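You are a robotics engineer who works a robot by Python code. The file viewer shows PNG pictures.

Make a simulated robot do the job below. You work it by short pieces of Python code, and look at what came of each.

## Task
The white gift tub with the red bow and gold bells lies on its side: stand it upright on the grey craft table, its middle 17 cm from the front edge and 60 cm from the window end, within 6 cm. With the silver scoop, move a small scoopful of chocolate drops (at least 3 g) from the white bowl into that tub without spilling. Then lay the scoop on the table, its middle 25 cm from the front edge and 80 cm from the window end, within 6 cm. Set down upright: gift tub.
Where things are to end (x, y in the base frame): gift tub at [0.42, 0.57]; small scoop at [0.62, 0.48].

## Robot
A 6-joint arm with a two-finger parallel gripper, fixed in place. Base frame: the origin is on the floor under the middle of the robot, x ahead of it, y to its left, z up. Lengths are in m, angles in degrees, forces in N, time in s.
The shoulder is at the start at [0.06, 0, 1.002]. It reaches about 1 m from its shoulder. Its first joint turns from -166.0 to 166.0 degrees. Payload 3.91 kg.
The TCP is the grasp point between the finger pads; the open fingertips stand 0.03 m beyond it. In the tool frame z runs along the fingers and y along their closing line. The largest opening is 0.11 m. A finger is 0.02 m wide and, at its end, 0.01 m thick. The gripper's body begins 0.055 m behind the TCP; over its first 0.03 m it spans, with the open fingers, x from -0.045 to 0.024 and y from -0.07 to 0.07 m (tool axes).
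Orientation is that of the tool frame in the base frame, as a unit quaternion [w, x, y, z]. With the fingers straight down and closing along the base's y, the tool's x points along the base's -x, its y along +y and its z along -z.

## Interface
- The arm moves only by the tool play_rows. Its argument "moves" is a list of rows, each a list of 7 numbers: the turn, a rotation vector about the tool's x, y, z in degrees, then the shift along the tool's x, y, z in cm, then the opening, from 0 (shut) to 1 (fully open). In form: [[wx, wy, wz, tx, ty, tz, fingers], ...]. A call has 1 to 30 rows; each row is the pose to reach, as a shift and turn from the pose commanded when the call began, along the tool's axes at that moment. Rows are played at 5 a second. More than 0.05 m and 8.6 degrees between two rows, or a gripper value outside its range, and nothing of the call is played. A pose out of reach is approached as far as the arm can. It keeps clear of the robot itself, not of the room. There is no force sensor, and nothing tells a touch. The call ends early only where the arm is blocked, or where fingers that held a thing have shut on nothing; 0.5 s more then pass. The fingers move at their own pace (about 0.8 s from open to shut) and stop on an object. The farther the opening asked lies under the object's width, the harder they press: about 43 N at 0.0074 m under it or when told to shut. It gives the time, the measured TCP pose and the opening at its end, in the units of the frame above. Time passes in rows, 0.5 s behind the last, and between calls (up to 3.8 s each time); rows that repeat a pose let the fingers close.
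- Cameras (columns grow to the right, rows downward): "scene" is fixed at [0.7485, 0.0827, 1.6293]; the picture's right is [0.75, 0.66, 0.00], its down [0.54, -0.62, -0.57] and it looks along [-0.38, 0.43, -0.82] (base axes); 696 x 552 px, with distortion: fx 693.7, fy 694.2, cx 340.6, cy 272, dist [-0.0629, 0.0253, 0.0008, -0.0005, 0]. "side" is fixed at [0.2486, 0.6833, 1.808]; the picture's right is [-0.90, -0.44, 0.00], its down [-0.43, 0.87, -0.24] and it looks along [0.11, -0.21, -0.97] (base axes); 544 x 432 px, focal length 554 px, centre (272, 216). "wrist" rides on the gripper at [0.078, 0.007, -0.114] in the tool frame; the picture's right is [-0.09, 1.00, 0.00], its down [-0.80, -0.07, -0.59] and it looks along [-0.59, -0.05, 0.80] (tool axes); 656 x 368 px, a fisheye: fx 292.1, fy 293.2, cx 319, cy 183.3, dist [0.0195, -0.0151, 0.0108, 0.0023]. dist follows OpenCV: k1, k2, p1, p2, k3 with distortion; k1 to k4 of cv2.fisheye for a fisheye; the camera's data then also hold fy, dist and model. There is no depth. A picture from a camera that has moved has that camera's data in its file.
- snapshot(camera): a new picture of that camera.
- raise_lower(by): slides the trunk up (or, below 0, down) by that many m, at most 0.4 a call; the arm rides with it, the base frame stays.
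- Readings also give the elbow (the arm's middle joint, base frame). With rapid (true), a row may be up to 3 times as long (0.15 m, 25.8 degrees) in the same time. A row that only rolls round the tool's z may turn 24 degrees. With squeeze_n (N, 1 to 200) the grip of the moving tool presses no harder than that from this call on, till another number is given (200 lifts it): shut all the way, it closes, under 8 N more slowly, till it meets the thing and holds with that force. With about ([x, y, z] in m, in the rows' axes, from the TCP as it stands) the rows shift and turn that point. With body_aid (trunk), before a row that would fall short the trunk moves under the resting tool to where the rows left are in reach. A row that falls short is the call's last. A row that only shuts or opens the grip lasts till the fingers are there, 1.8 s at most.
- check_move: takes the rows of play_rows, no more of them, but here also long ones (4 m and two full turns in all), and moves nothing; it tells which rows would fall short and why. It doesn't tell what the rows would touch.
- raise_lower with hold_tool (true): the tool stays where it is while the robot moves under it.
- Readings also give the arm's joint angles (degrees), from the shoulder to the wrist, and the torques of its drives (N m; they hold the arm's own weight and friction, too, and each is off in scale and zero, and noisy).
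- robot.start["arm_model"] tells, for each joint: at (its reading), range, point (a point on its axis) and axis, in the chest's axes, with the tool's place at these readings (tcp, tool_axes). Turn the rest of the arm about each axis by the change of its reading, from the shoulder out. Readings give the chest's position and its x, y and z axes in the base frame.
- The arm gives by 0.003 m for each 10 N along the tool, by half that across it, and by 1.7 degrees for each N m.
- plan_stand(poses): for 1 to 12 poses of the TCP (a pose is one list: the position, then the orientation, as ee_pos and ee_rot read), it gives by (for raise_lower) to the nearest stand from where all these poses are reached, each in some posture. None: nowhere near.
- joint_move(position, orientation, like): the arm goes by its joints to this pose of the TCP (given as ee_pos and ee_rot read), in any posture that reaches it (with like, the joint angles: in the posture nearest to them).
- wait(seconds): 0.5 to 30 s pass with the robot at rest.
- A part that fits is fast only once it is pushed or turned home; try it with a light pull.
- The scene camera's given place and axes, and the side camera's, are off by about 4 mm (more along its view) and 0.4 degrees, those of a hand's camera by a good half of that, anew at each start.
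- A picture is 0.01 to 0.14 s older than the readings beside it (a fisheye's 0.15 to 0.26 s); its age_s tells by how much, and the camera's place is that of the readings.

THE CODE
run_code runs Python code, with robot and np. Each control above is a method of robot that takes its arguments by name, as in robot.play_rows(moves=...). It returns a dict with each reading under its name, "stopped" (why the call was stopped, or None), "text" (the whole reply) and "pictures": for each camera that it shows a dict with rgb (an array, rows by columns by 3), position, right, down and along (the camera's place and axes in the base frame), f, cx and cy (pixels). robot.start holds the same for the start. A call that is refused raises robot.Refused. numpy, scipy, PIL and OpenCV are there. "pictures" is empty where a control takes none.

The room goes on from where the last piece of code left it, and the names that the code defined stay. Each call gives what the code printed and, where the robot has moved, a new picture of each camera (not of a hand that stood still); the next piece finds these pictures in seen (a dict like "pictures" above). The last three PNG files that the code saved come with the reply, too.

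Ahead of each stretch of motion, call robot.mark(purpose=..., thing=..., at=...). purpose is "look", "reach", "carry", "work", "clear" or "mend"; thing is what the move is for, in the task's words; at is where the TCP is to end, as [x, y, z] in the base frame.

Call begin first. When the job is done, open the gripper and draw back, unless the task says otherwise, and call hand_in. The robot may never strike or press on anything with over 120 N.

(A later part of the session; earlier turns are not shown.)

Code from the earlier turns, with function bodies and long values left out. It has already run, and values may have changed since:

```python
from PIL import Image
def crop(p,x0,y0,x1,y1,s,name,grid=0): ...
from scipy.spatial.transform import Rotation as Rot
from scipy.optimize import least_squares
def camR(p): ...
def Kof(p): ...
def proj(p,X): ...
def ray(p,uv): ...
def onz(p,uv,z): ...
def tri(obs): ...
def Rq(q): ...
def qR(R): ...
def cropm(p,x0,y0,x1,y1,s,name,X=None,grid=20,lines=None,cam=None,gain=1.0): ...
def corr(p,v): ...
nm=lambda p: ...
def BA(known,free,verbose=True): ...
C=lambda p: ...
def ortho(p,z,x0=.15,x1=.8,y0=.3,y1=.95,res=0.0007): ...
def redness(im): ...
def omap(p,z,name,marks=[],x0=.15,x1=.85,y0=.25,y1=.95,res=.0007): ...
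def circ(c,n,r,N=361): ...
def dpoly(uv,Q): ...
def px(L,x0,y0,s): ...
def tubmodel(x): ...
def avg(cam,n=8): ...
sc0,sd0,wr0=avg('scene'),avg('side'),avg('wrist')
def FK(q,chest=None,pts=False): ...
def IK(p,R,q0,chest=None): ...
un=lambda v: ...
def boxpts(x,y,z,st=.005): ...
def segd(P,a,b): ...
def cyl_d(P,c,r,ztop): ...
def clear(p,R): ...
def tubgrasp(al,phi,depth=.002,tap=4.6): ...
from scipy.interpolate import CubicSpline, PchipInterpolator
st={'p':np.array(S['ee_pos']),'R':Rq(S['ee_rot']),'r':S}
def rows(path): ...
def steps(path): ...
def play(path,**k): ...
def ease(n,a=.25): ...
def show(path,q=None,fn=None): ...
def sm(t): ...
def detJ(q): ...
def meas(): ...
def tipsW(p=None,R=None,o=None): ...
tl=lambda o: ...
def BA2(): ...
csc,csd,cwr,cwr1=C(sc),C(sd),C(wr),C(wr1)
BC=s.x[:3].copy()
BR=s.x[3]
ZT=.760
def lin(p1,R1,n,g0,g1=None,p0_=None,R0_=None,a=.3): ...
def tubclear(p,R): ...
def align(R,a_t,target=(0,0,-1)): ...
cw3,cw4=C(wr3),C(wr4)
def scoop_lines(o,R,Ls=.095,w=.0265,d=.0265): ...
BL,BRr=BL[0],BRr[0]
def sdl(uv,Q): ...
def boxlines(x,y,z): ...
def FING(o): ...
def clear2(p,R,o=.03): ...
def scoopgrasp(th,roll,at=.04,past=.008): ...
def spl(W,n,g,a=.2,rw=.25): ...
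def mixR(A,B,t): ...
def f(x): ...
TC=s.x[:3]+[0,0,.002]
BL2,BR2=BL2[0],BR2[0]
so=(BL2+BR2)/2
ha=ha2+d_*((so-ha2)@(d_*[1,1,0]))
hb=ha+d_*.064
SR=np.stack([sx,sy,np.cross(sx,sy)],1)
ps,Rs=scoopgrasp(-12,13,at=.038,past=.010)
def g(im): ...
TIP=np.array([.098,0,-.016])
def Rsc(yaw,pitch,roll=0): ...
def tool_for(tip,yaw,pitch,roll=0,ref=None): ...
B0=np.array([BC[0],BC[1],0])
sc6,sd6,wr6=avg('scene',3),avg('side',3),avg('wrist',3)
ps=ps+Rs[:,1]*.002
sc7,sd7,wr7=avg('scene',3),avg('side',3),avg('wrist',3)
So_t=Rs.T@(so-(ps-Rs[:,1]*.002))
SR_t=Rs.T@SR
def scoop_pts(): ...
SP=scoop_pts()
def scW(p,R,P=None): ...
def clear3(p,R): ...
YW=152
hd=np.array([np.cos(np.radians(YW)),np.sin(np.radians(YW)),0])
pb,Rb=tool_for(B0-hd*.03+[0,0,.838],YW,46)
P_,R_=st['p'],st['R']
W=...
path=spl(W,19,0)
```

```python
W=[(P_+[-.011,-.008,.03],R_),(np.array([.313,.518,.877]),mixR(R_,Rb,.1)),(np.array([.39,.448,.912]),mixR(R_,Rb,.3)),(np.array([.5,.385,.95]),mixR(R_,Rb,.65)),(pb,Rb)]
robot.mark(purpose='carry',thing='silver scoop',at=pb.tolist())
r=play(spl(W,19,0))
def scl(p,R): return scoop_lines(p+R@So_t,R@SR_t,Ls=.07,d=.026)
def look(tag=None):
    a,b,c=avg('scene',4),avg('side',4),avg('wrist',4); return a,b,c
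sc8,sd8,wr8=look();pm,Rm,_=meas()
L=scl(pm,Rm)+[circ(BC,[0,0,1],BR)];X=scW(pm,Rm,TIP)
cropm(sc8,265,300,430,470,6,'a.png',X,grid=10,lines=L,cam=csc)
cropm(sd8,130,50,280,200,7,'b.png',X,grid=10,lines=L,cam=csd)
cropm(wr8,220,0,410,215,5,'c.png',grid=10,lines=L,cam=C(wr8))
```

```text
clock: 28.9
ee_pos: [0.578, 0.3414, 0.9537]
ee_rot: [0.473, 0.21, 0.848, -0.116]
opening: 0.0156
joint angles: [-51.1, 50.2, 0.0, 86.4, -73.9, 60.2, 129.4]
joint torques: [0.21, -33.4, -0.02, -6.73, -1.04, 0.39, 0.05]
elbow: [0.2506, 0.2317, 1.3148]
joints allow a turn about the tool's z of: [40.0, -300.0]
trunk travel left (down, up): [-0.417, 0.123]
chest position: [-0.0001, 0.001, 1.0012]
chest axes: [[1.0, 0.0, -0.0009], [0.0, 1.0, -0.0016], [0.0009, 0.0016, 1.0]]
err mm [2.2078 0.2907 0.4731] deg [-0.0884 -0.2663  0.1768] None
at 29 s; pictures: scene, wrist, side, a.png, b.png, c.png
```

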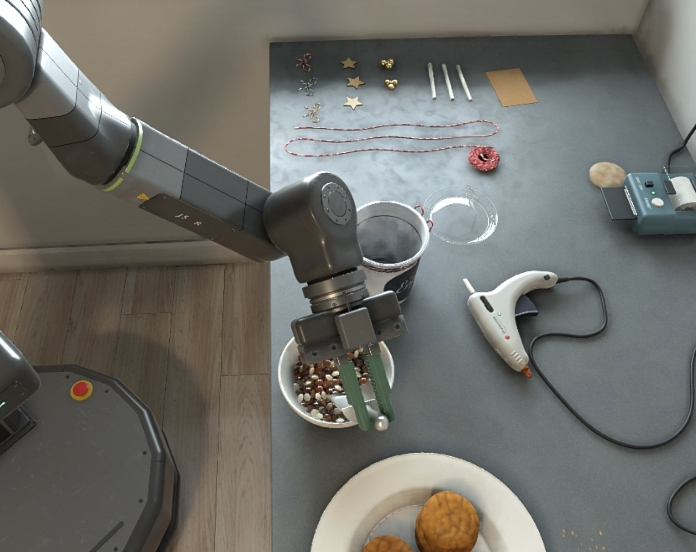

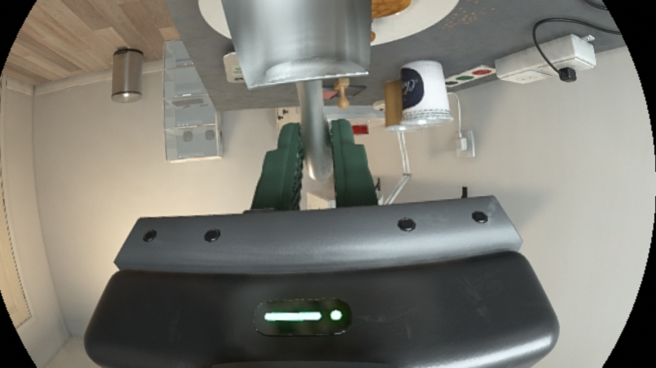

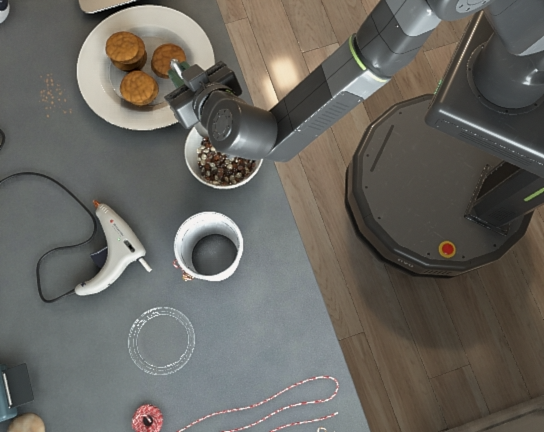

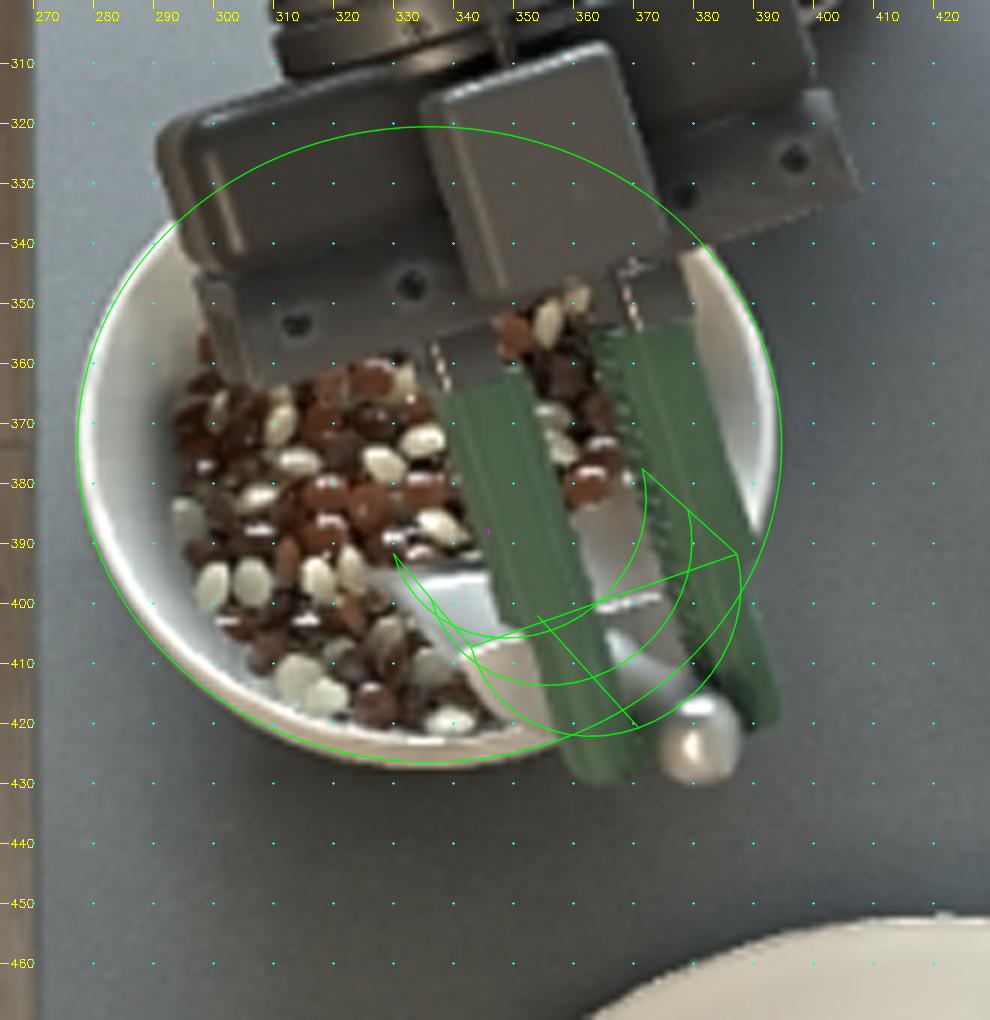

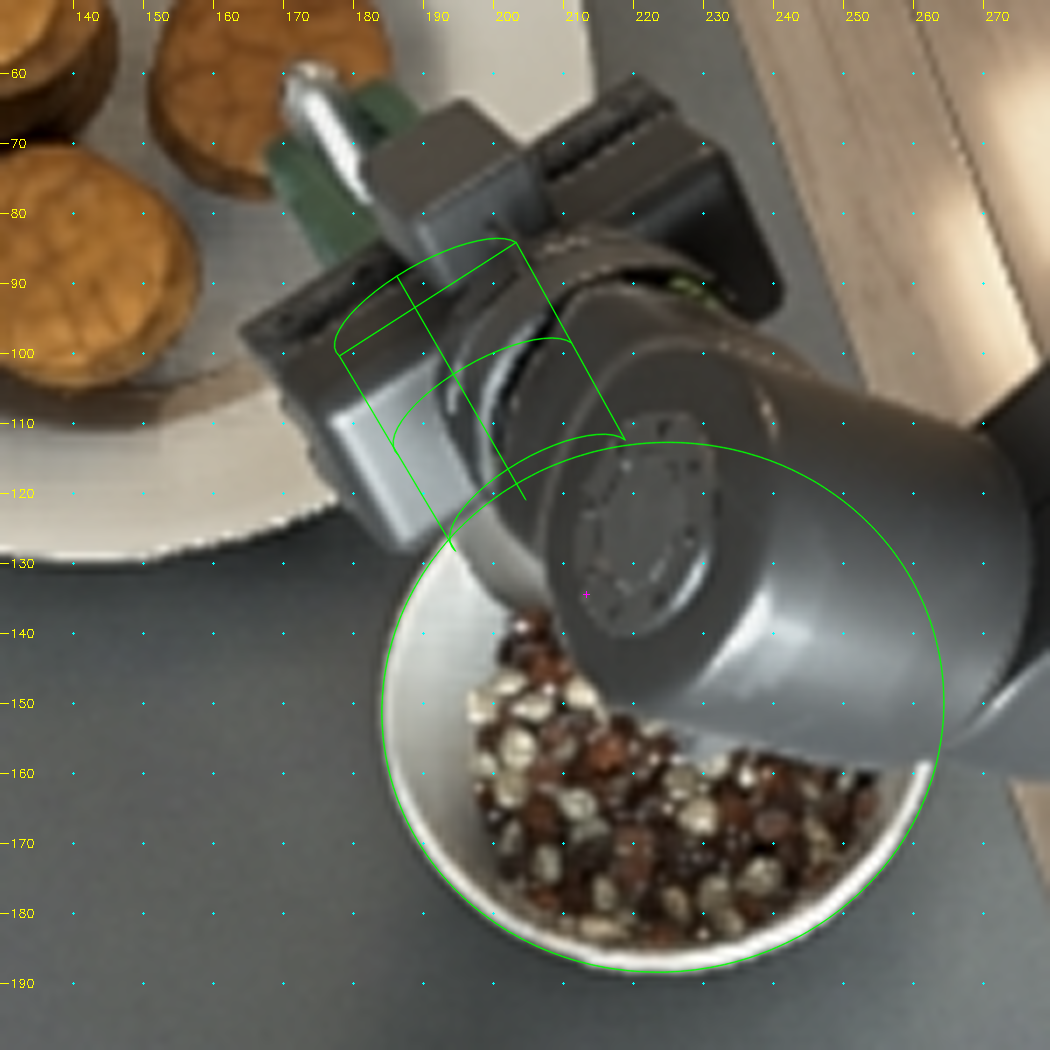

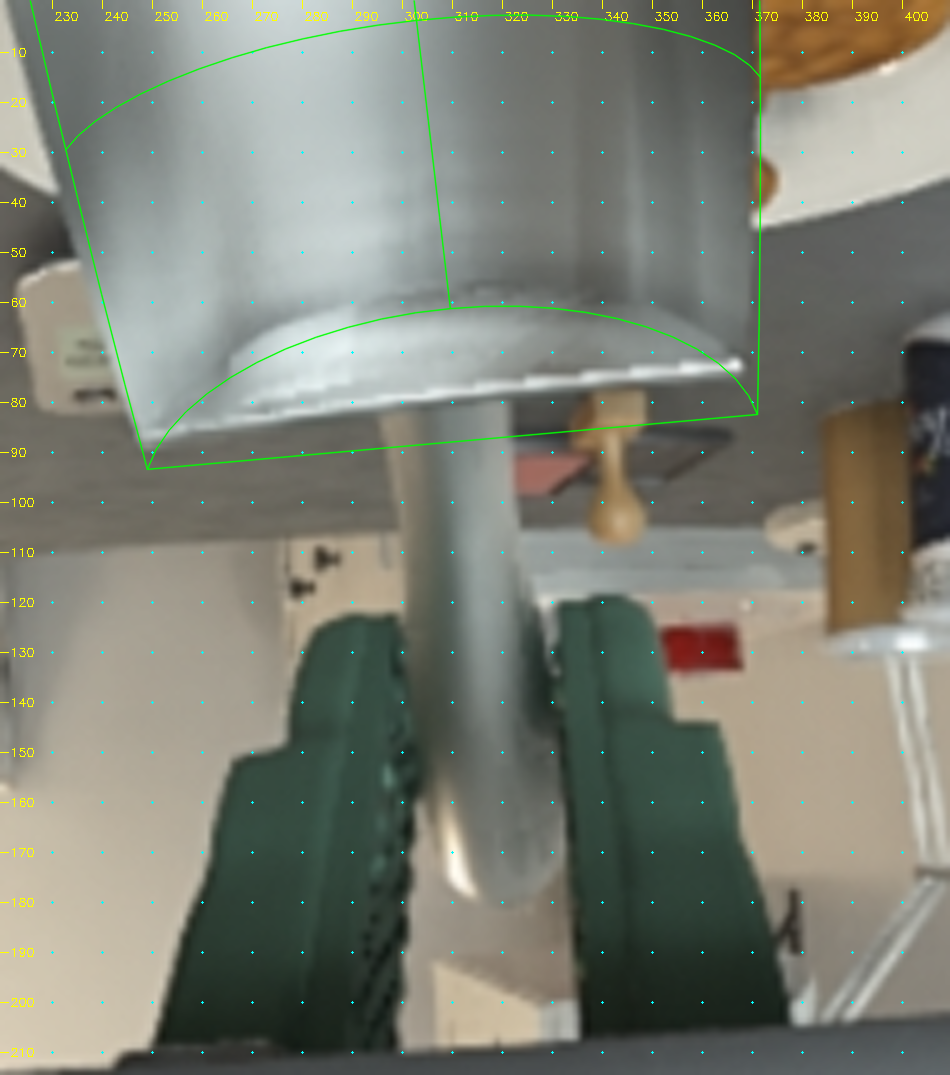

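```python
e_sc=px([(195,490),(165,370),(155,290),(160,220),(200,175),(260,135),(330,120),(380,103),(440,98),(490,108),(520,170),(550,280),(575,400)],255,185,11)
e_sd=px([(560,480),(630,610),(685,730),(708,810),(695,885),(660,938),(615,980),(550,995),(485,975),(440,930),(385,820),(300,660)],262,232,11)
e_wr=px([(385,400),(490,260),(565,160),(600,115),(645,103),(700,125),(760,185),(808,275),(822,360),(785,470),(680,620)],470,5,10)
e_sd5=px([(590,385),(690,505),(770,615),(802,700),(785,775),(740,830),(660,851),(590,830),(520,755),(400,615)],230,260,10)
e_sc5=px([(412,240),(370,170),(330,125),(295,112),(245,118)],270,160,6)
e_w3=px([(380,390),(270,260),(175,135),(145,70),(133,5)],30,0,8)
so0=(BL+BRr)/2
def edge(x):
    P=np.array([[0,x[0],0],[.03,x[1],x[2]],[.06,x[3],x[4]],[.08,x[5],x[6]],[x[7],.013,x[8]],[x[9],0,x[10]]]);P=np.vstack([P,P[-2::-1]*[1,-1,1]])
    d=np.concatenate([[0],np.cumsum(np.linalg.norm(np.diff(P,axis=0),axis=1))]);return CubicSpline(d,P,bc_type='natural')(np.linspace(0,d[-1],160))
def f(x):
    E=edge(x);A=np.array([x[11],x[12],x[13]])+E@Rsc(x[14]*100,0,x[15]*100).T;B=np.array([x[16],x[17],x[13]])+E@Rsc(x[18]*100,0,x[15]*100).T
    return np.concatenate([sdl(proj(csc,A),e_sc),sdl(proj(csd,A),e_sd),sdl(proj(cwr,A),e_wr),.4*sdl(proj(cw3,A),e_w3),sdl(proj(csd,B),e_sd5),sdl(proj(csc,B),e_sc5),
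      (proj(csc,A[[0,-1]])-[(275.7,240),(308.2,230.3)]).ravel(),(proj(csd,A[[0,-1]])-[(306.3,264.7),(282,277.7)]).ravel(),(proj(cwr,A[[0,-1]])-[(500.5,56.7),(524,81)]).ravel(),
      (proj(csd,B[[0,-1]])-[(279.7,290.3),(259.3,308.3)]).ravel(),(proj(csc,B[[-1]])-[(343.3,208.7)]).ravel()])
x0=[.0265,.0265,0,.0265,-.002,.024,-.006,.094,-.013,.098,-.016,*so0,1.435,-.12,so[0],so[1],1.583]
s=least_squares(f,x0,x_scale=.003,loss='soft_l1');print(s.x,np.sqrt((s.fun**2).mean()));EX=s.x.copy();E=edge(EX)
A=EX[11:14]+E@Rsc(EX[14]*100,0,EX[15]*100).T
cropm(sc0,255,185,325,285,6,'a1.png',lines=[A],cam=csc,grid=10);cropm(sd0,262,232,337,332,6,'a2.png',lines=[A],cam=csd,grid=10);cropm(wr0,480,5,560,105,6,'a3.png',lines=[A],cam=cwr,grid=10)
Image.fromarray(np.hstack([np.array(Image.open(n)) for n in('a1.png','a2.png','a3.png')])).save('a.png')
# place in the hand
pm=(meas()[0]+st['p'])/2;Rm=st['R']; cw8=C(wr8); pw,Rw,_=meas()
HE=np.array([-.058,0,-.004])
e_sc8=px([(372,572),(430,572),(480,570),(585,505),(618,478)],265,300,6); e_sd8=px([(462,555),(490,590),(535,614)],130,50,7)
So0,SR0=So_t.copy(),SR_t.copy()
def f(x):
    o=So0+x[:3];Q=SR0@Rot.from_rotvec(x[3:6]).as_matrix();Et=o+E@Q.T;h=o+Q@HE
    return np.concatenate([x[:3]/.003,x[3:6]/.04,(proj(cw8,pw+Et[[0,-1]]@Rw.T)-[(247,87.5),(368,72.5)]).ravel()/2,(proj(csc,pm+Rm@Et[0])[0]-(342,408.7)),sdl(proj(csc,pm+Et[25:-25]@Rm.T),e_sc8),sdl(proj(csd,pm+Et@Rm.T),e_sd8),(proj(csc,pm+Rm@h)[0]-(381.3,423))/1.5,(proj(csd,pm+Rm@h)[0]-(174.5,63))/1.5])
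s=least_squares(f,np.zeros(6),x_scale=.003);print(s.x[:3],np.degrees(s.x[3:]),s.fun.round(1))
So_t=So0+s.x[:3];SR_t=SR0@Rot.from_rotvec(s.x[3:6]).as_matrix()
cropm(sc8,305,355,405,440,10,'b.png',grid=10,lines=[scW(pm,Rm,E)],cam=csc)
cropm(sd8,160,50,250,160,8,'c.png',grid=10,lines=[scW(pm,Rm,E)],cam=csd)
```

```text
[ 0.0262  0.0282 -0.0013  0.0278 -0.0028  0.0256 -0.0086  0.095  -0.0155  0.0986 -0.0193  0.2699  0.531   0.786   1.441  -0.1317  0.2874  0.5969
  1.5868] 0.43231905023560596
[ 0.0026 -0.001   0.0028] [-0.2583  0.519   1.2158] [ 0.9 -0.3  0.9 -0.1  0.2  0.5  0.4 -0.3 -0.6  0.7 -0.2  0.5 -0.8  0.8  1.8  0.4 -2.2  0.1  0.6 -0.   0.1 -1.4 -0.3  0.5]
at 29 s; pictures: a.png, b.png, c.png
```

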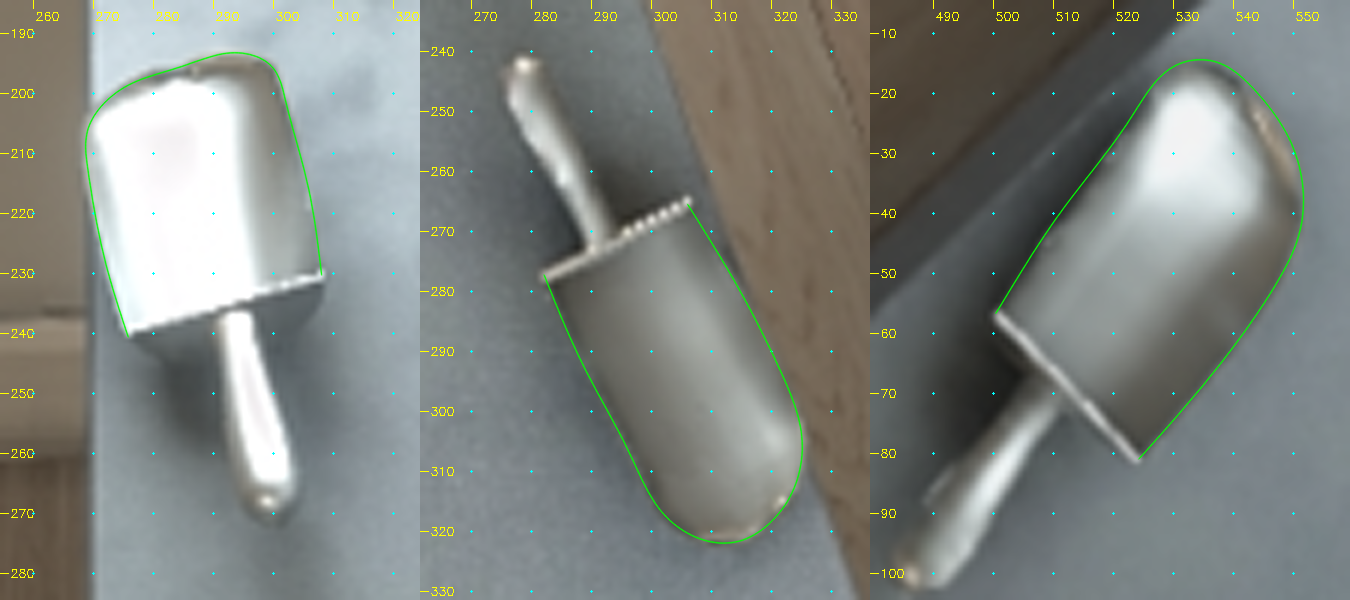

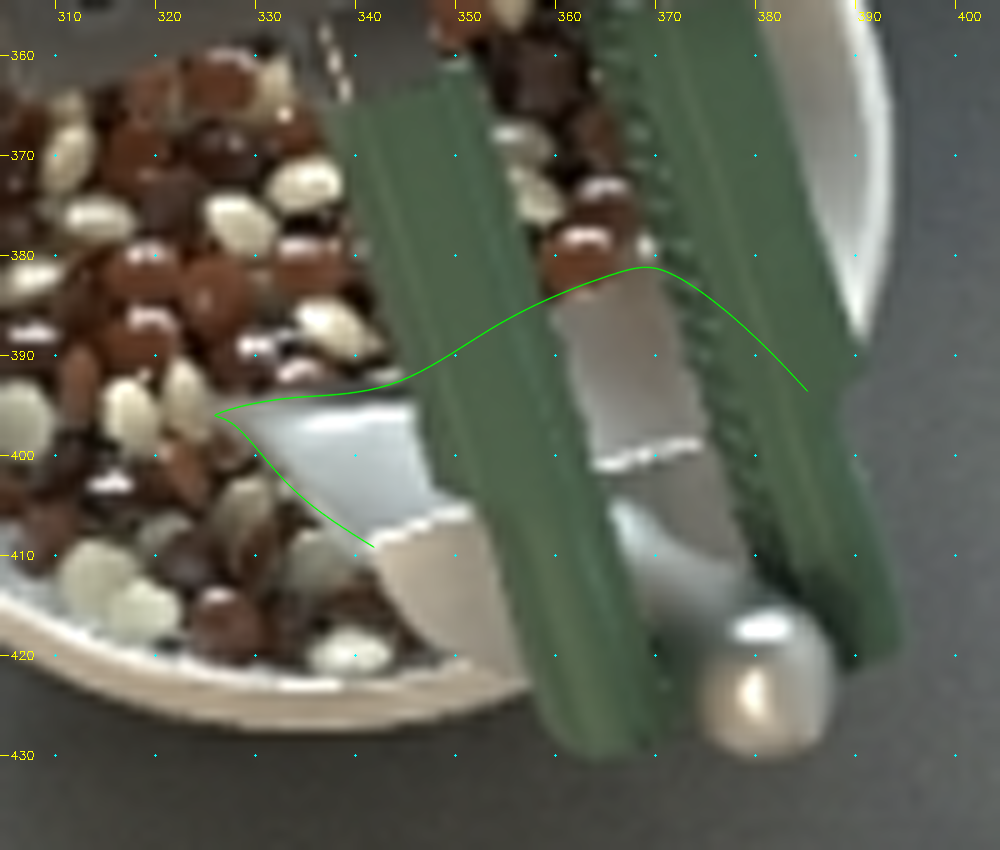

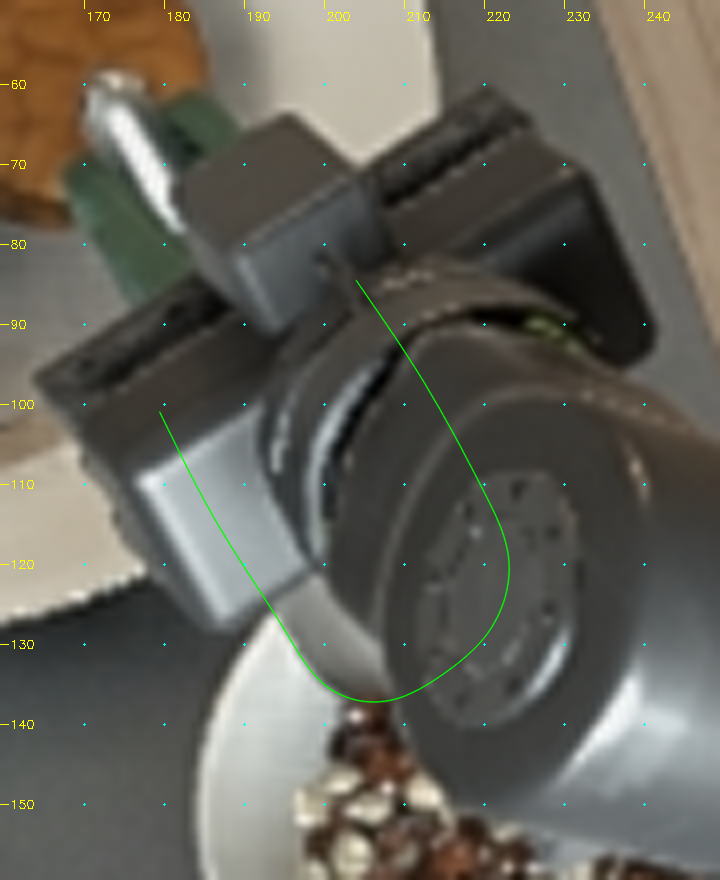

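```python
TIP=np.array([.0986,0,-.019])
def scoop_pts():
    L=[E];Eh=E[:80]
    for x in np.linspace(0,.097,34):
        w=np.interp(x,Eh[:,0],Eh[:,1]);zt=np.interp(x,Eh[:,0],Eh[:,2]);k=np.clip((x-.07)/.0286,0,1);zb=-.026+.007*k*k;t=np.linspace(0,np.pi,21)
        L.append(np.stack([np.full(21,x),w*np.sign(np.cos(t))*np.abs(np.cos(t))**.85,zt+(zb-zt)*np.abs(np.sin(t))**.85],1))
    for x in np.linspace(-.066,0,14): L.append(circ([x,0,-.009-x*.07],[1,0,0],.008,12))
    return np.vstack(L)
SP=scoop_pts();SC=np.array([BC[0],BC[1],.8382])
def clear4(p,R):
    P=scW(p,R);A=np.vstack([P,p+FING(.016)@R.T]);rr=np.hypot(A[:,0]-BC[0],A[:,1]-BC[1])
    m=P[:,2]<.815
    return dict(wall=round((.0732-np.linalg.norm(P[m]-SC,axis=1)).min(),4) if m.any() else 9,rim=round((np.hypot(rr-.0737,A[:,2]-.8245)-.002).min(),4),hand=clear2(p,R)['bowl'],tub=clear2(p,R)['tub'],low=P[:,2].min().round(4))
tip0=scW(st['p'],st['R'],TIP)[0];e0=Rot.from_matrix(st['R']@SR_t).as_euler('ZYX',degrees=True);print(tip0,(tip0-B0)@hd,e0)
lt=np.cross([0,0,1],hd)
def stroke(K,n,a=.15):
    t0=scW(st['p'],st['R'],TIP)[0];e0=Rot.from_matrix(st['R']@SR_t).as_euler('ZYX',degrees=True)
    X=np.array([[(t0-B0)@hd,t0[2],e0[1],(t0-B0)@lt,e0[0],e0[2]]]+[[*k,0,YW,0] for k in K])
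    d=np.concatenate([[0],np.cumsum(np.linalg.norm(np.diff(X[:,:3],axis=0)*[1,1,.001],axis=1))]);cs=PchipInterpolator(d/d[-1],X)
    return [(*tool_for(B0+hd*x[0]+lt*x[3]+[0,0,x[1]],x[4],x[2],x[5]),0) for x in cs(ease(n,a))]
K1=[(-.031,.816,51),(-.027,.797,51),(-.012,.780,48),(.004,.7765,42)]
K2=[(.021,.780,34.5),(.037,.789,26),(.048,.802,16.5),(.054,.818,6),(.055,.838,-4),(.055,.862,-9)]
show(stroke(K1+K2,30),fn=clear4);
```

```text
[0.5156 0.3703 0.8313] -0.03348459790652474 [153.7649  46.5082   1.0167]
[0.575  0.3415 0.9528] 0 [-51.  50.   0.  86. -74.  61. 130.] 0.0 {'wall': 9.0, 'rim': 0.0245, 'hand': 0.095, 'tub': 0.084, 'low': 0.8303}
[0.5727 0.3428 0.9515] 0 [-52.  51.   0.  87. -75.  62. 131.] 0.0 {'wall': 9.0, 'rim': 0.0235, 'hand': 0.091, 'tub': 0.079, 'low': 0.8279}
[0.5692 0.3448 0.9491] 0 [-52.  51.   0.  87. -76.  63. 133.] 0.0 {'wall': 9.0, 'rim': 0.022, 'hand': 0.085, 'tub': 0.072, 'low': 0.8237}
[0.5657 0.3469 0.9446] 0 [-53.  52.   0.  87. -77.  64. 135.] 0.0 {'wall': 9.0, 'rim': 0.0198, 'hand': 0.077, 'tub': 0.065, 'low': 0.8178}
[0.5644 0.3476 0.9372] 0 [-53.  53.   0.  87. -78.  64. 136.] 0.0 {'wall': 0.0288, 'rim': 0.0161, 'hand': 0.069, 'tub': 0.06, 'low': 0.8103}
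[0.563  0.3483 0.9292] 0 [-53.  54.   0.  87. -78.  64. 137.] 0.0 {'wall': 0.0212, 'rim': 0.0122, 'hand': 0.061, 'tub': 0.055, 'low': 0.8023}
[0.5611 0.3493 0.922 ] 0 [-53.  54.   0.  88. -78.  64. 138.] 0.0 {'wall': 0.0169, 'rim': 0.0095, 'hand': 0.054, 'tub': 0.052, 'low': 0.7951}
[0.5586 0.3507 0.9143] 0 [-54.  55.   0.  88. -78.  63. 139.] 0.0 {'wall': 0.0153, 'rim': 0.0077, 'hand': 0.048, 'tub': 0.049, 'low': 0.7881}
[0.5559 0.3521 0.907 ] 0 [-54.  55.   0.  88. -77.  62. 139.] 0.0 {'wall': 0.0149, 'rim': 0.0069, 'hand': 0.044, 'tub': 0.047, 'low': 0.7822}
[0.5534 0.3534 0.902 ] 0 [-54.  55.   0.  88. -75.  61. 138.] 0.0 {'wall': 0.0132, 'rim': 0.0074, 'hand': 0.043, 'tub': 0.046, 'low': 0.779}
[0.5521 0.3541 0.8968] 0 [-54.  55.   0.  87. -73.  59. 136.] 0.0 {'wall': 0.0119, 'rim': 0.0074, 'hand': 0.044, 'tub': 0.045, 'low': 0.777}
[0.551  0.3547 0.8922] 0 [-54.  55.   0.  87. -70.  57. 134.] 0.0 {'wall': 0.0111, 'rim': 0.0074, 'hand': 0.047, 'tub': 0.046, 'low': 0.7763}
[0.55   0.3552 0.8889] 0 [-53.  54.   0.  87. -67.  55. 131.] 0.0 {'wall': 0.0112, 'rim': 0.0078, 'hand': 0.051, 'tub': 0.048, 'low': 0.7774}
[0.5492 0.3557 0.886 ] 0 [-53.  54.   0.  86. -63.  54. 128.] 0.0 {'wall': 0.0112, 'rim': 0.0086, 'hand': 0.056, 'tub': 0.051, 'low': 0.7793}
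[0.5484 0.3561 0.8833] 0 [-53.  53.   0.  85. -60.  52. 125.] 0.0 {'wall': 0.0111, 'rim': 0.0111, 'hand': 0.062, 'tub': 0.054, 'low': 0.7818}
[0.5478 0.3564 0.8814] 0 [-52.  53.   0.  84. -55.  51. 121.] 0.0 {'wall': 0.0113, 'rim': 0.0144, 'hand': 0.068, 'tub': 0.058, 'low': 0.7854}
[0.5478 0.3564 0.8793] 0 [-52.  53.   0.  83. -51.  50. 117.] 0.0 {'wall': 0.0116, 'rim': 0.0173, 'hand': 0.074, 'tub': 0.062, 'low': 0.7896}
[0.5484 0.3561 0.877 ] 0 [-51.  52.   0.  82. -45.  49. 112.] 0.0 {'wall': 0.0121, 'rim': 0.0167, 'hand': 0.081, 'tub': 0.066, 'low': 0.7946}
[0.5495 0.3555 0.8747] 0 [-50.  52.   0.  81. -40.  49. 106.] 0.0 {'wall': 0.0128, 'rim': 0.0154, 'hand': 0.085, 'tub': 0.071, 'low': 0.7996}
[0.5512 0.3546 0.8721] 0 [-49.  52.   0.  79. -33.  49. 101.] 0.0 {'wall': 0.0136, 'rim': 0.0131, 'hand': 0.086, 'tub': 0.077, 'low': 0.8046}
[0.5528 0.3537 0.8692] 0 [-48.  52.   0.  77. -27.  49.  95.] 0.0 {'wall': 0.0144, 'rim': 0.0108, 'hand': 0.086, 'tub': 0.083, 'low': 0.8096}
[0.5549 0.3526 0.8668] 0 [-47.  53.   0.  75. -21.  51.  89.] 0.0 {'wall': 0.0316, 'rim': 0.0088, 'hand': 0.087, 'tub': 0.091, 'low': 0.8147}
[0.5571 0.3514 0.8645] 0 [-45.  53.   0.  73. -16.  52.  84.] 0.0 {'wall': 9.0, 'rim': 0.0068, 'hand': 0.087, 'tub': 0.099, 'low': 0.8198}
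[0.5587 0.3506 0.8633] 0 [-44.  53.   0.  71. -11.  54.  80.] 0.0 {'wall': 9.0, 'rim': 0.0059, 'hand': 0.088, 'tub': 0.106, 'low': 0.8224}
[0.5597 0.3501 0.8647] 0 [-43.  54.   0.  69.  -8.  56.  77.] 0.0 {'wall': 9.0, 'rim': 0.0075, 'hand': 0.091, 'tub': 0.113, 'low': 0.8255}
[0.5604 0.3497 0.8673] 0 [-43.  54.   0.  68.  -5.  57.  75.] 0.0 {'wall': 9.0, 'rim': 0.0103, 'hand': 0.094, 'tub': 0.119, 'low': 0.8295}
[0.5607 0.3495 0.8704] 0 [-42.  54.   0.  67.  -4.  59.  73.] 0.0 {'wall': 9.0, 'rim': 0.0134, 'hand': 0.098, 'tub': 0.124, 'low': 0.8334}
[0.5609 0.3494 0.8732] 0 [-42.  53.   0.  67.  -3.  59.  73.] 0.0 {'wall': 9.0, 'rim': 0.0162, 'hand': 0.101, 'tub': 0.127, 'low': 0.8367}
[0.5609 0.3494 0.8752] 0 [-42.  53.   0.  66.  -3.  60.  72.] 0.0 {'wall': 9.0, 'rim': 0.0182, 'hand': 0.103, 'tub': 0.129, 'low': 0.8389}
[0.5609 0.3494 0.8759] 0 [-42.  53.   0.  66.  -3.  60.  72.] 0.0 {'wall': 9.0, 'rim': 0.019, 'hand': 0.104, 'tub': 0.13, 'low': 0.8397}
at 29 s; pictures: none, as the robot has not moved
```

```python
path=stroke(K1,13,a=.2)
robot.mark(purpose='work',thing='chocolate drops',at=path[-1][0].tolist())
r=play(path)
def view3(box1=(265,300,430,470,6),box2=(150,70,290,210,7)):
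    global scN,sdN,wrN
    scN,sdN,wrN=look();pm,Rm,_=meas()
    L=[scW(pm,Rm,E),circ(BC,[0,0,1],BR)]
    cropm(scN,*box1,'a.png',grid=10,lines=L,cam=csc)
    cropm(sdN,*box2,'b.png',grid=10,lines=L,cam=csd)
    cropm(wrN,200,0,410,215,4,'c.png',grid=10,lines=L[:1],cam=C(wrN))
view3()
```

```text
clock: 31.9
ee_pos: [0.5537, 0.354, 0.8953]
ee_rot: [0.438, 0.228, 0.863, -0.108]
opening: 0.0156
joint angles: [-53.4, 54.5, 0.0, 87.1, -70.7, 57.6, 134.4]
joint torques: [-1.1, -32.08, -0.05, -5.19, -0.55, 0.1, 0.09]
elbow: [0.2498, 0.2594, 1.2928]
joints allow a turn about the tool's z of: [30.0, -300.0]
trunk travel left (down, up): [-0.417, 0.123]
chest position: [-0.0001, 0.0009, 1.0012]
chest axes: [[1.0, 0.0, -0.0009], [0.0, 1.0, -0.0015], [0.0009, 0.0015, 1.0]]
err mm [ 2.5221 -0.6001  2.549 ] deg [-0.0024 -0.1633 -0.1963] None
at 33 s; pictures: scene, wrist, side, a.png, b.png, c.png
```

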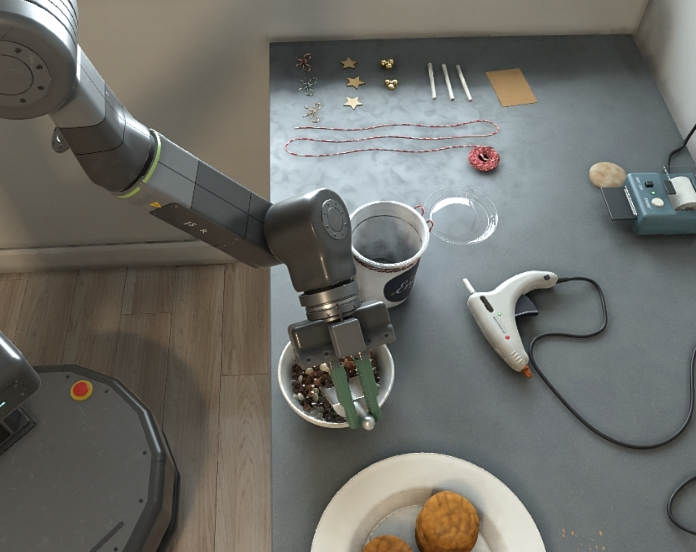

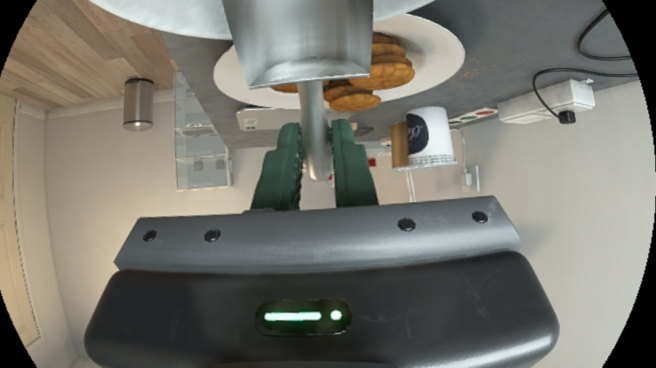

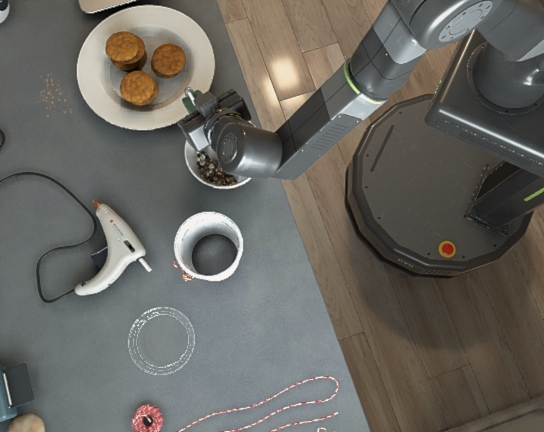

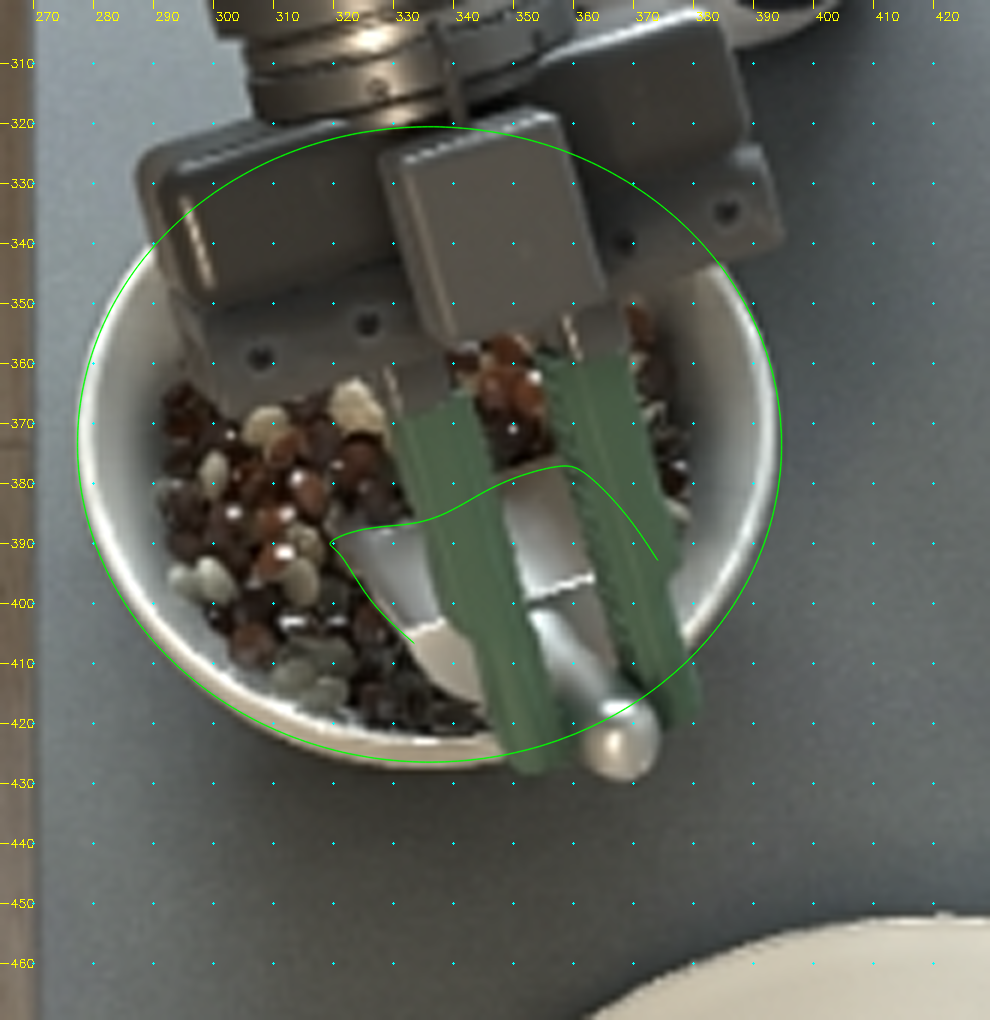

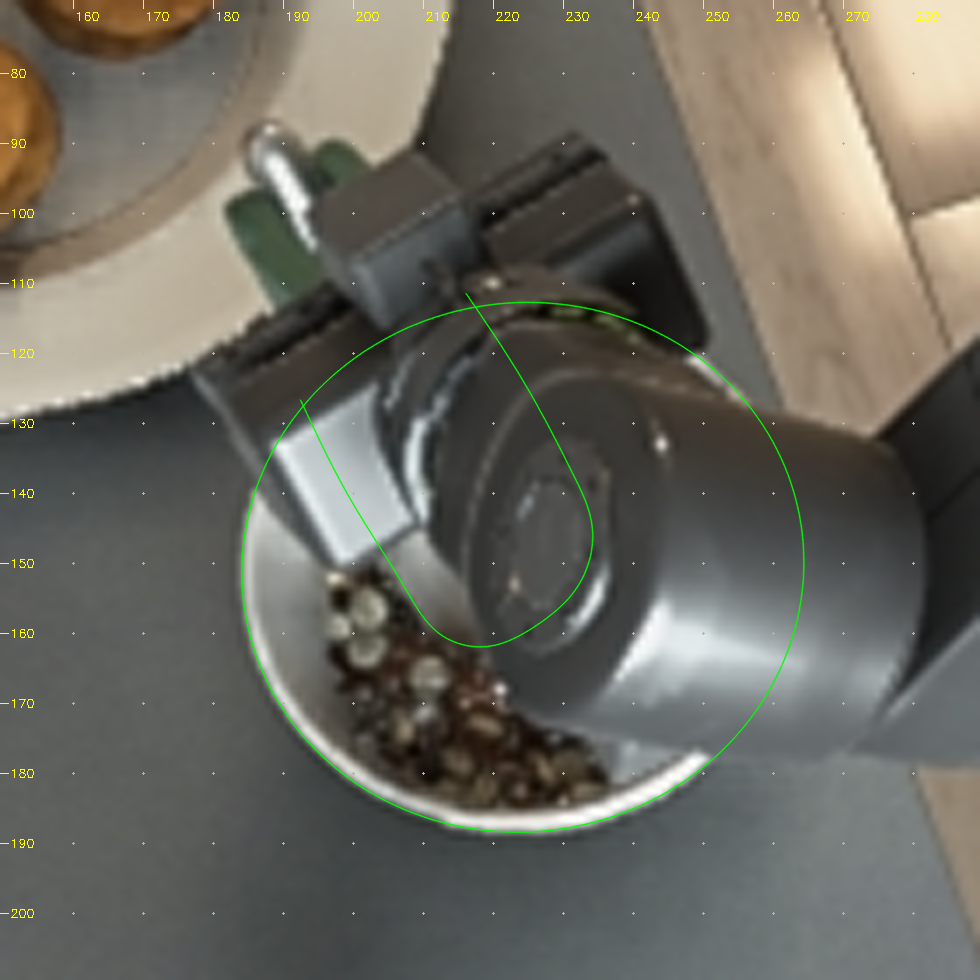

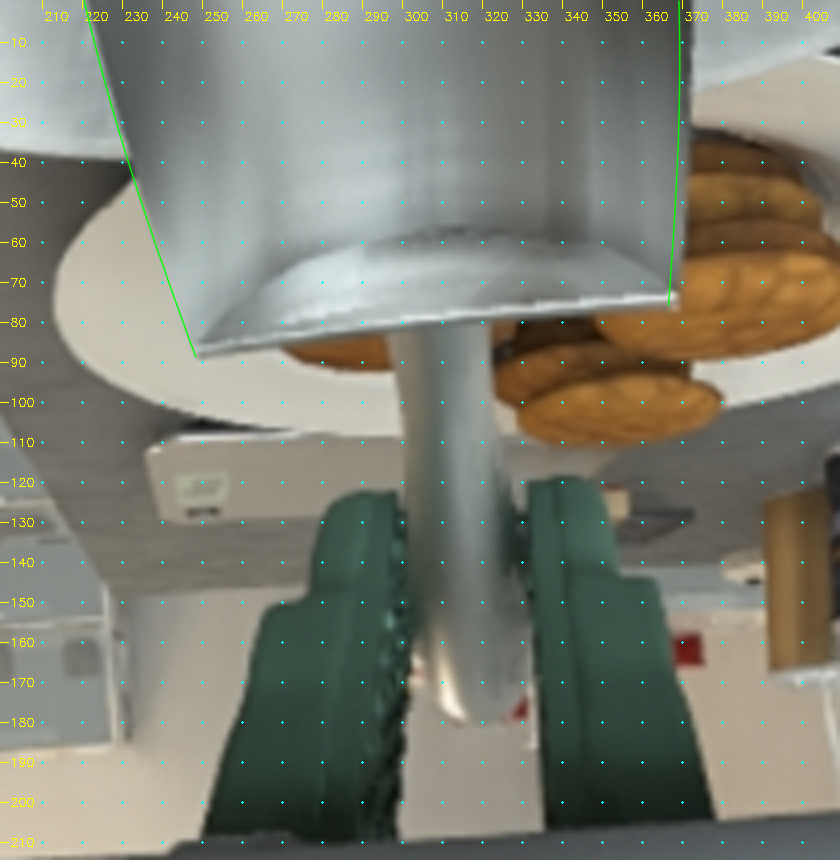

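```python
K2=[(.021,.780,34.5),(.037,.789,26),(.048,.802,16.5),(.054,.818,7),(.055,.838,-2.5),(.055,.862,-9)]
path=stroke(K2,22,a=.15)
robot.mark(purpose='work',thing='chocolate drops',at=path[-1][0].tolist())
r=play(path); view3()
```

```text
clock: 38.1
ee_pos: [0.5639, 0.3493, 0.8768]
ee_rot: [0.019, 0.251, 0.968, -0.01]
opening: 0.0152
joint angles: [-41.7, 53.1, 0.0, 66.4, -2.8, 60.2, 72.1]
joint torques: [-0.21, -35.59, 0.04, -8.52, -1.25, -0.09, 0.08]
elbow: [0.2935, 0.2084, 1.3027]
joints allow a turn about the tool's z of: [100.0, -240.0]
trunk travel left (down, up): [-0.417, 0.123]
chest position: [0.0009, 0.0004, 1.002]
chest axes: [[1.0, 0.0, -0.0014], [0.0, 1.0, -0.0015], [0.0014, 0.0015, 1.0]]
err mm [ 2.9547 -0.1067  0.9348] deg [-0.133   0.178   0.0881] None
at 38 s; pictures: scene, wrist, side, a.png, b.png, c.png
```

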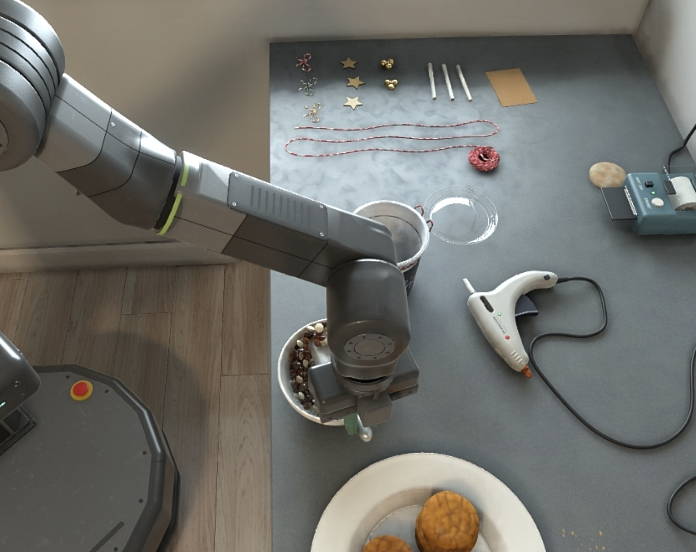

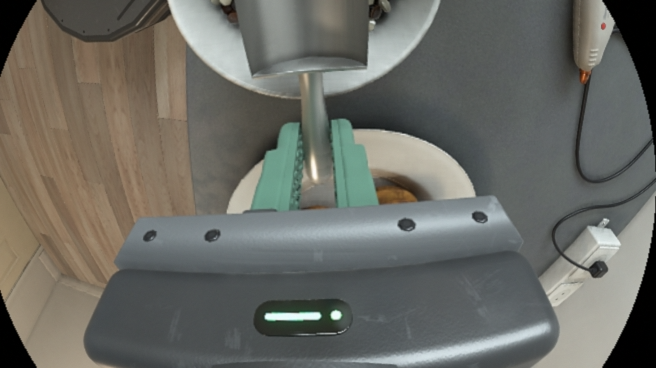

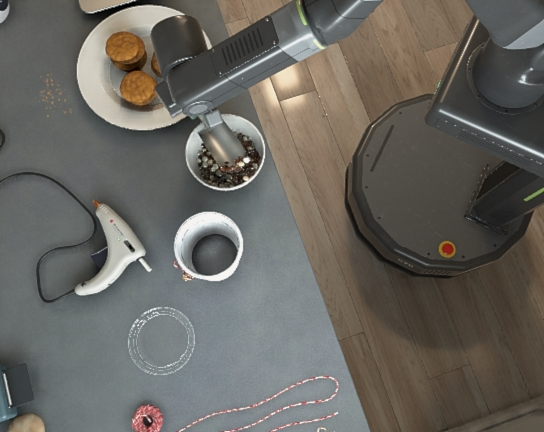

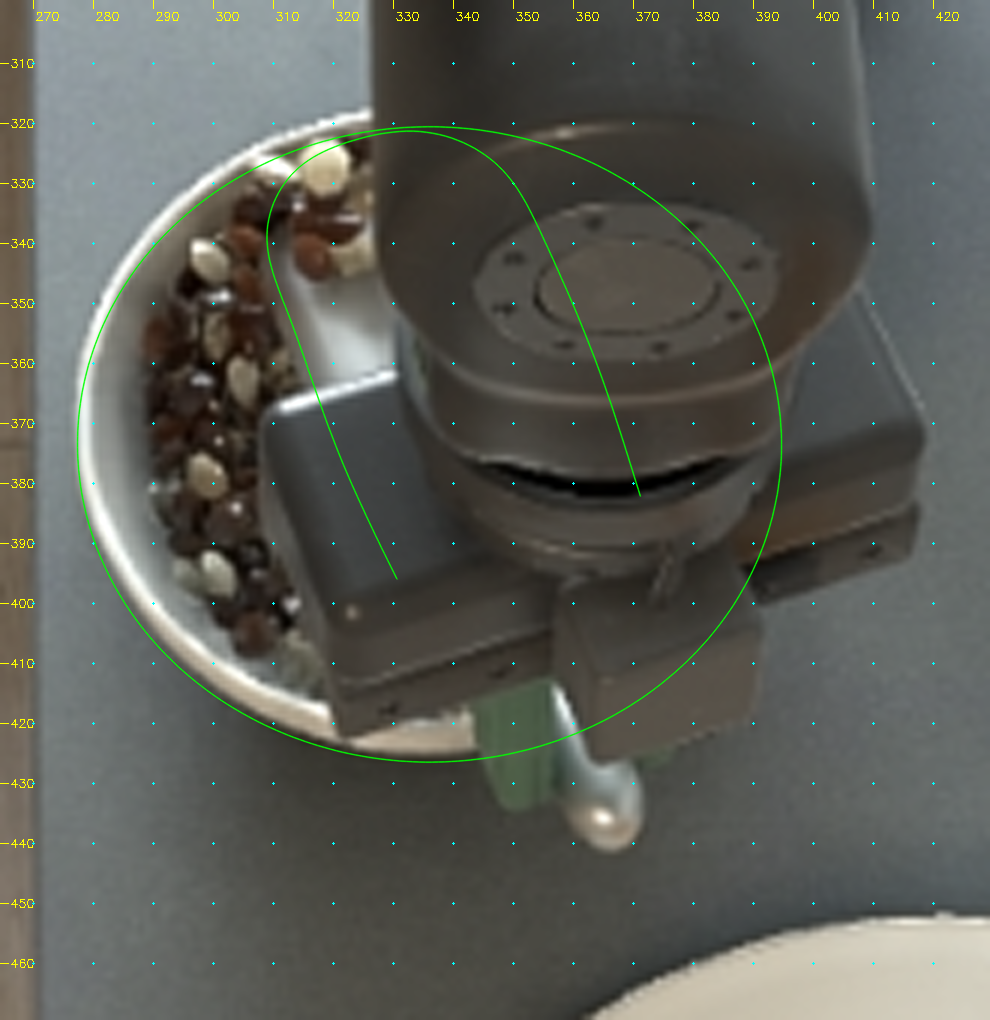

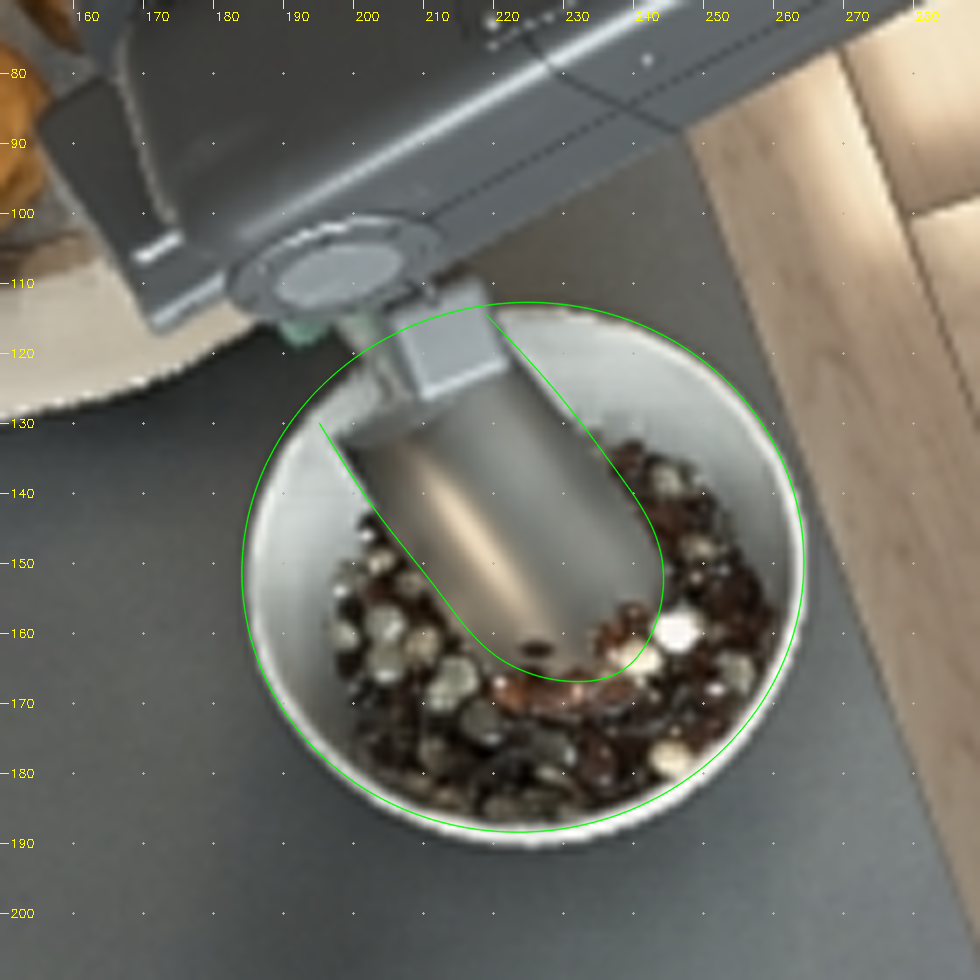

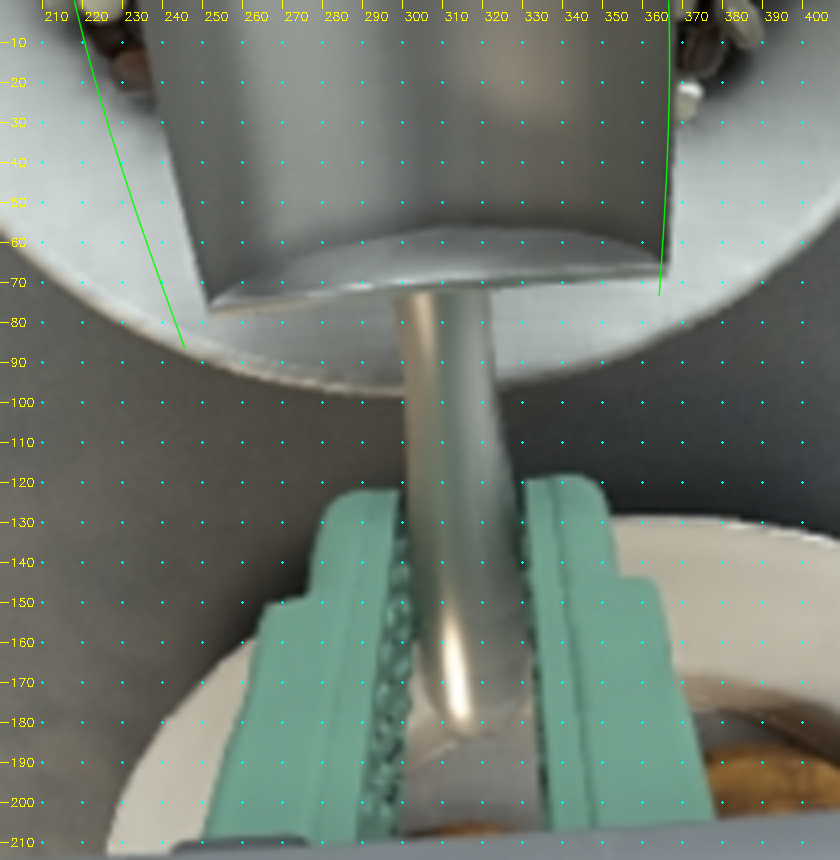

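```python
sc9,sd9,wr9=avg('scene'),avg('side'),avg('wrist')
# the hand camera's fixed place in the tool frame
def camT(p,pw,Rw):
    q=dict(C(p));q['position']=Rw.T@(q['position']-pw)
    for k in('right','down','along'): q[k]=Rw.T@q[k]
    return q
CT=camT(wr8,np.array([0.578, 0.3414, 0.9537]),Rq([0.473, 0.21, 0.848, -0.116]));print(CT['position'],camT(wr9,*meas()[:2])['position'])
So1,SR1=So_t.copy(),SR_t.copy()
E1=So1+E@SR1.T; bias=np.array([(247,87.5),(368,72.5)])-proj(CT,E1[[0,-1]]); sb=sdl(proj(CT,E1),[np.array([220.5,0.]),np.array([371,0.])]);print(bias,sb)
pm=(meas()[0]+st['p'])/2;Rm=st['R'];G=np.array([-.046,0,-.005])
def refit(cor,sides,extra=lambda Et,h:np.zeros(0)):
    def un_(x):
        Q=SR1@Rot.from_rotvec(x[3:6]).as_matrix();return So1+SR1@G+x[:3]-Q@G,Q
    def f(x):
        o,Q=un_(x);Et=o+E@Q.T
        return np.concatenate([x[:3]/[.0015,.0005,.0015],x[3:6]/[.2,.3,.04],(proj(CT,Et[[0,-1]])+bias-cor).ravel(),(sdl(proj(CT,Et),np.array(sides,float))-sb)/1.5,extra(Et,o+Q@HE)])
    s=least_squares(f,np.zeros(6),x_scale=.003);print(s.x[:3],np.degrees(s.x[3:]),s.fun.round(1));return un_(s.x)
So_t,SR_t=refit([(251.5,77),(366.5,67)],[(234.5,0),(369.5,0)],lambda Et,h:(proj(csc,pm+Rm@h)[0]-(365.8,434.8))/1.5)
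print(scW(pm,Rm,TIP),Rot.from_matrix(Rm@SR_t).as_euler('ZYX',degrees=True))
cropm(sc9,280,305,350,375,12,'a.png',grid=10,lines=[scW(pm,Rm,E)],cam=csc)
cropm(sd9,195,125,270,195,13,'b.png',grid=10,lines=[scW(pm,Rm,E)],cam=csd,gain=1.3)
```

```text
[ 0.0741  0.0082 -0.1147] [ 0.0738  0.0091 -0.115 ]
[[-0.8855  0.5536]
 [ 1.2548 -1.4509]] [ 0.1707 -1.6077]
[-0.0001 -0.0001  0.0005] [-4.3738  8.8276 -0.667 ] [-0.  -0.2  0.3 -0.4  0.5 -0.3 -0.2  0.   0.2  0.  -0.1 -0.2  0.7 -0.5]
[[0.4424 0.4173 0.8397]] [151.0002  -0.2055  -4.302 ]
at 38 s; pictures: a.png, b.png
```

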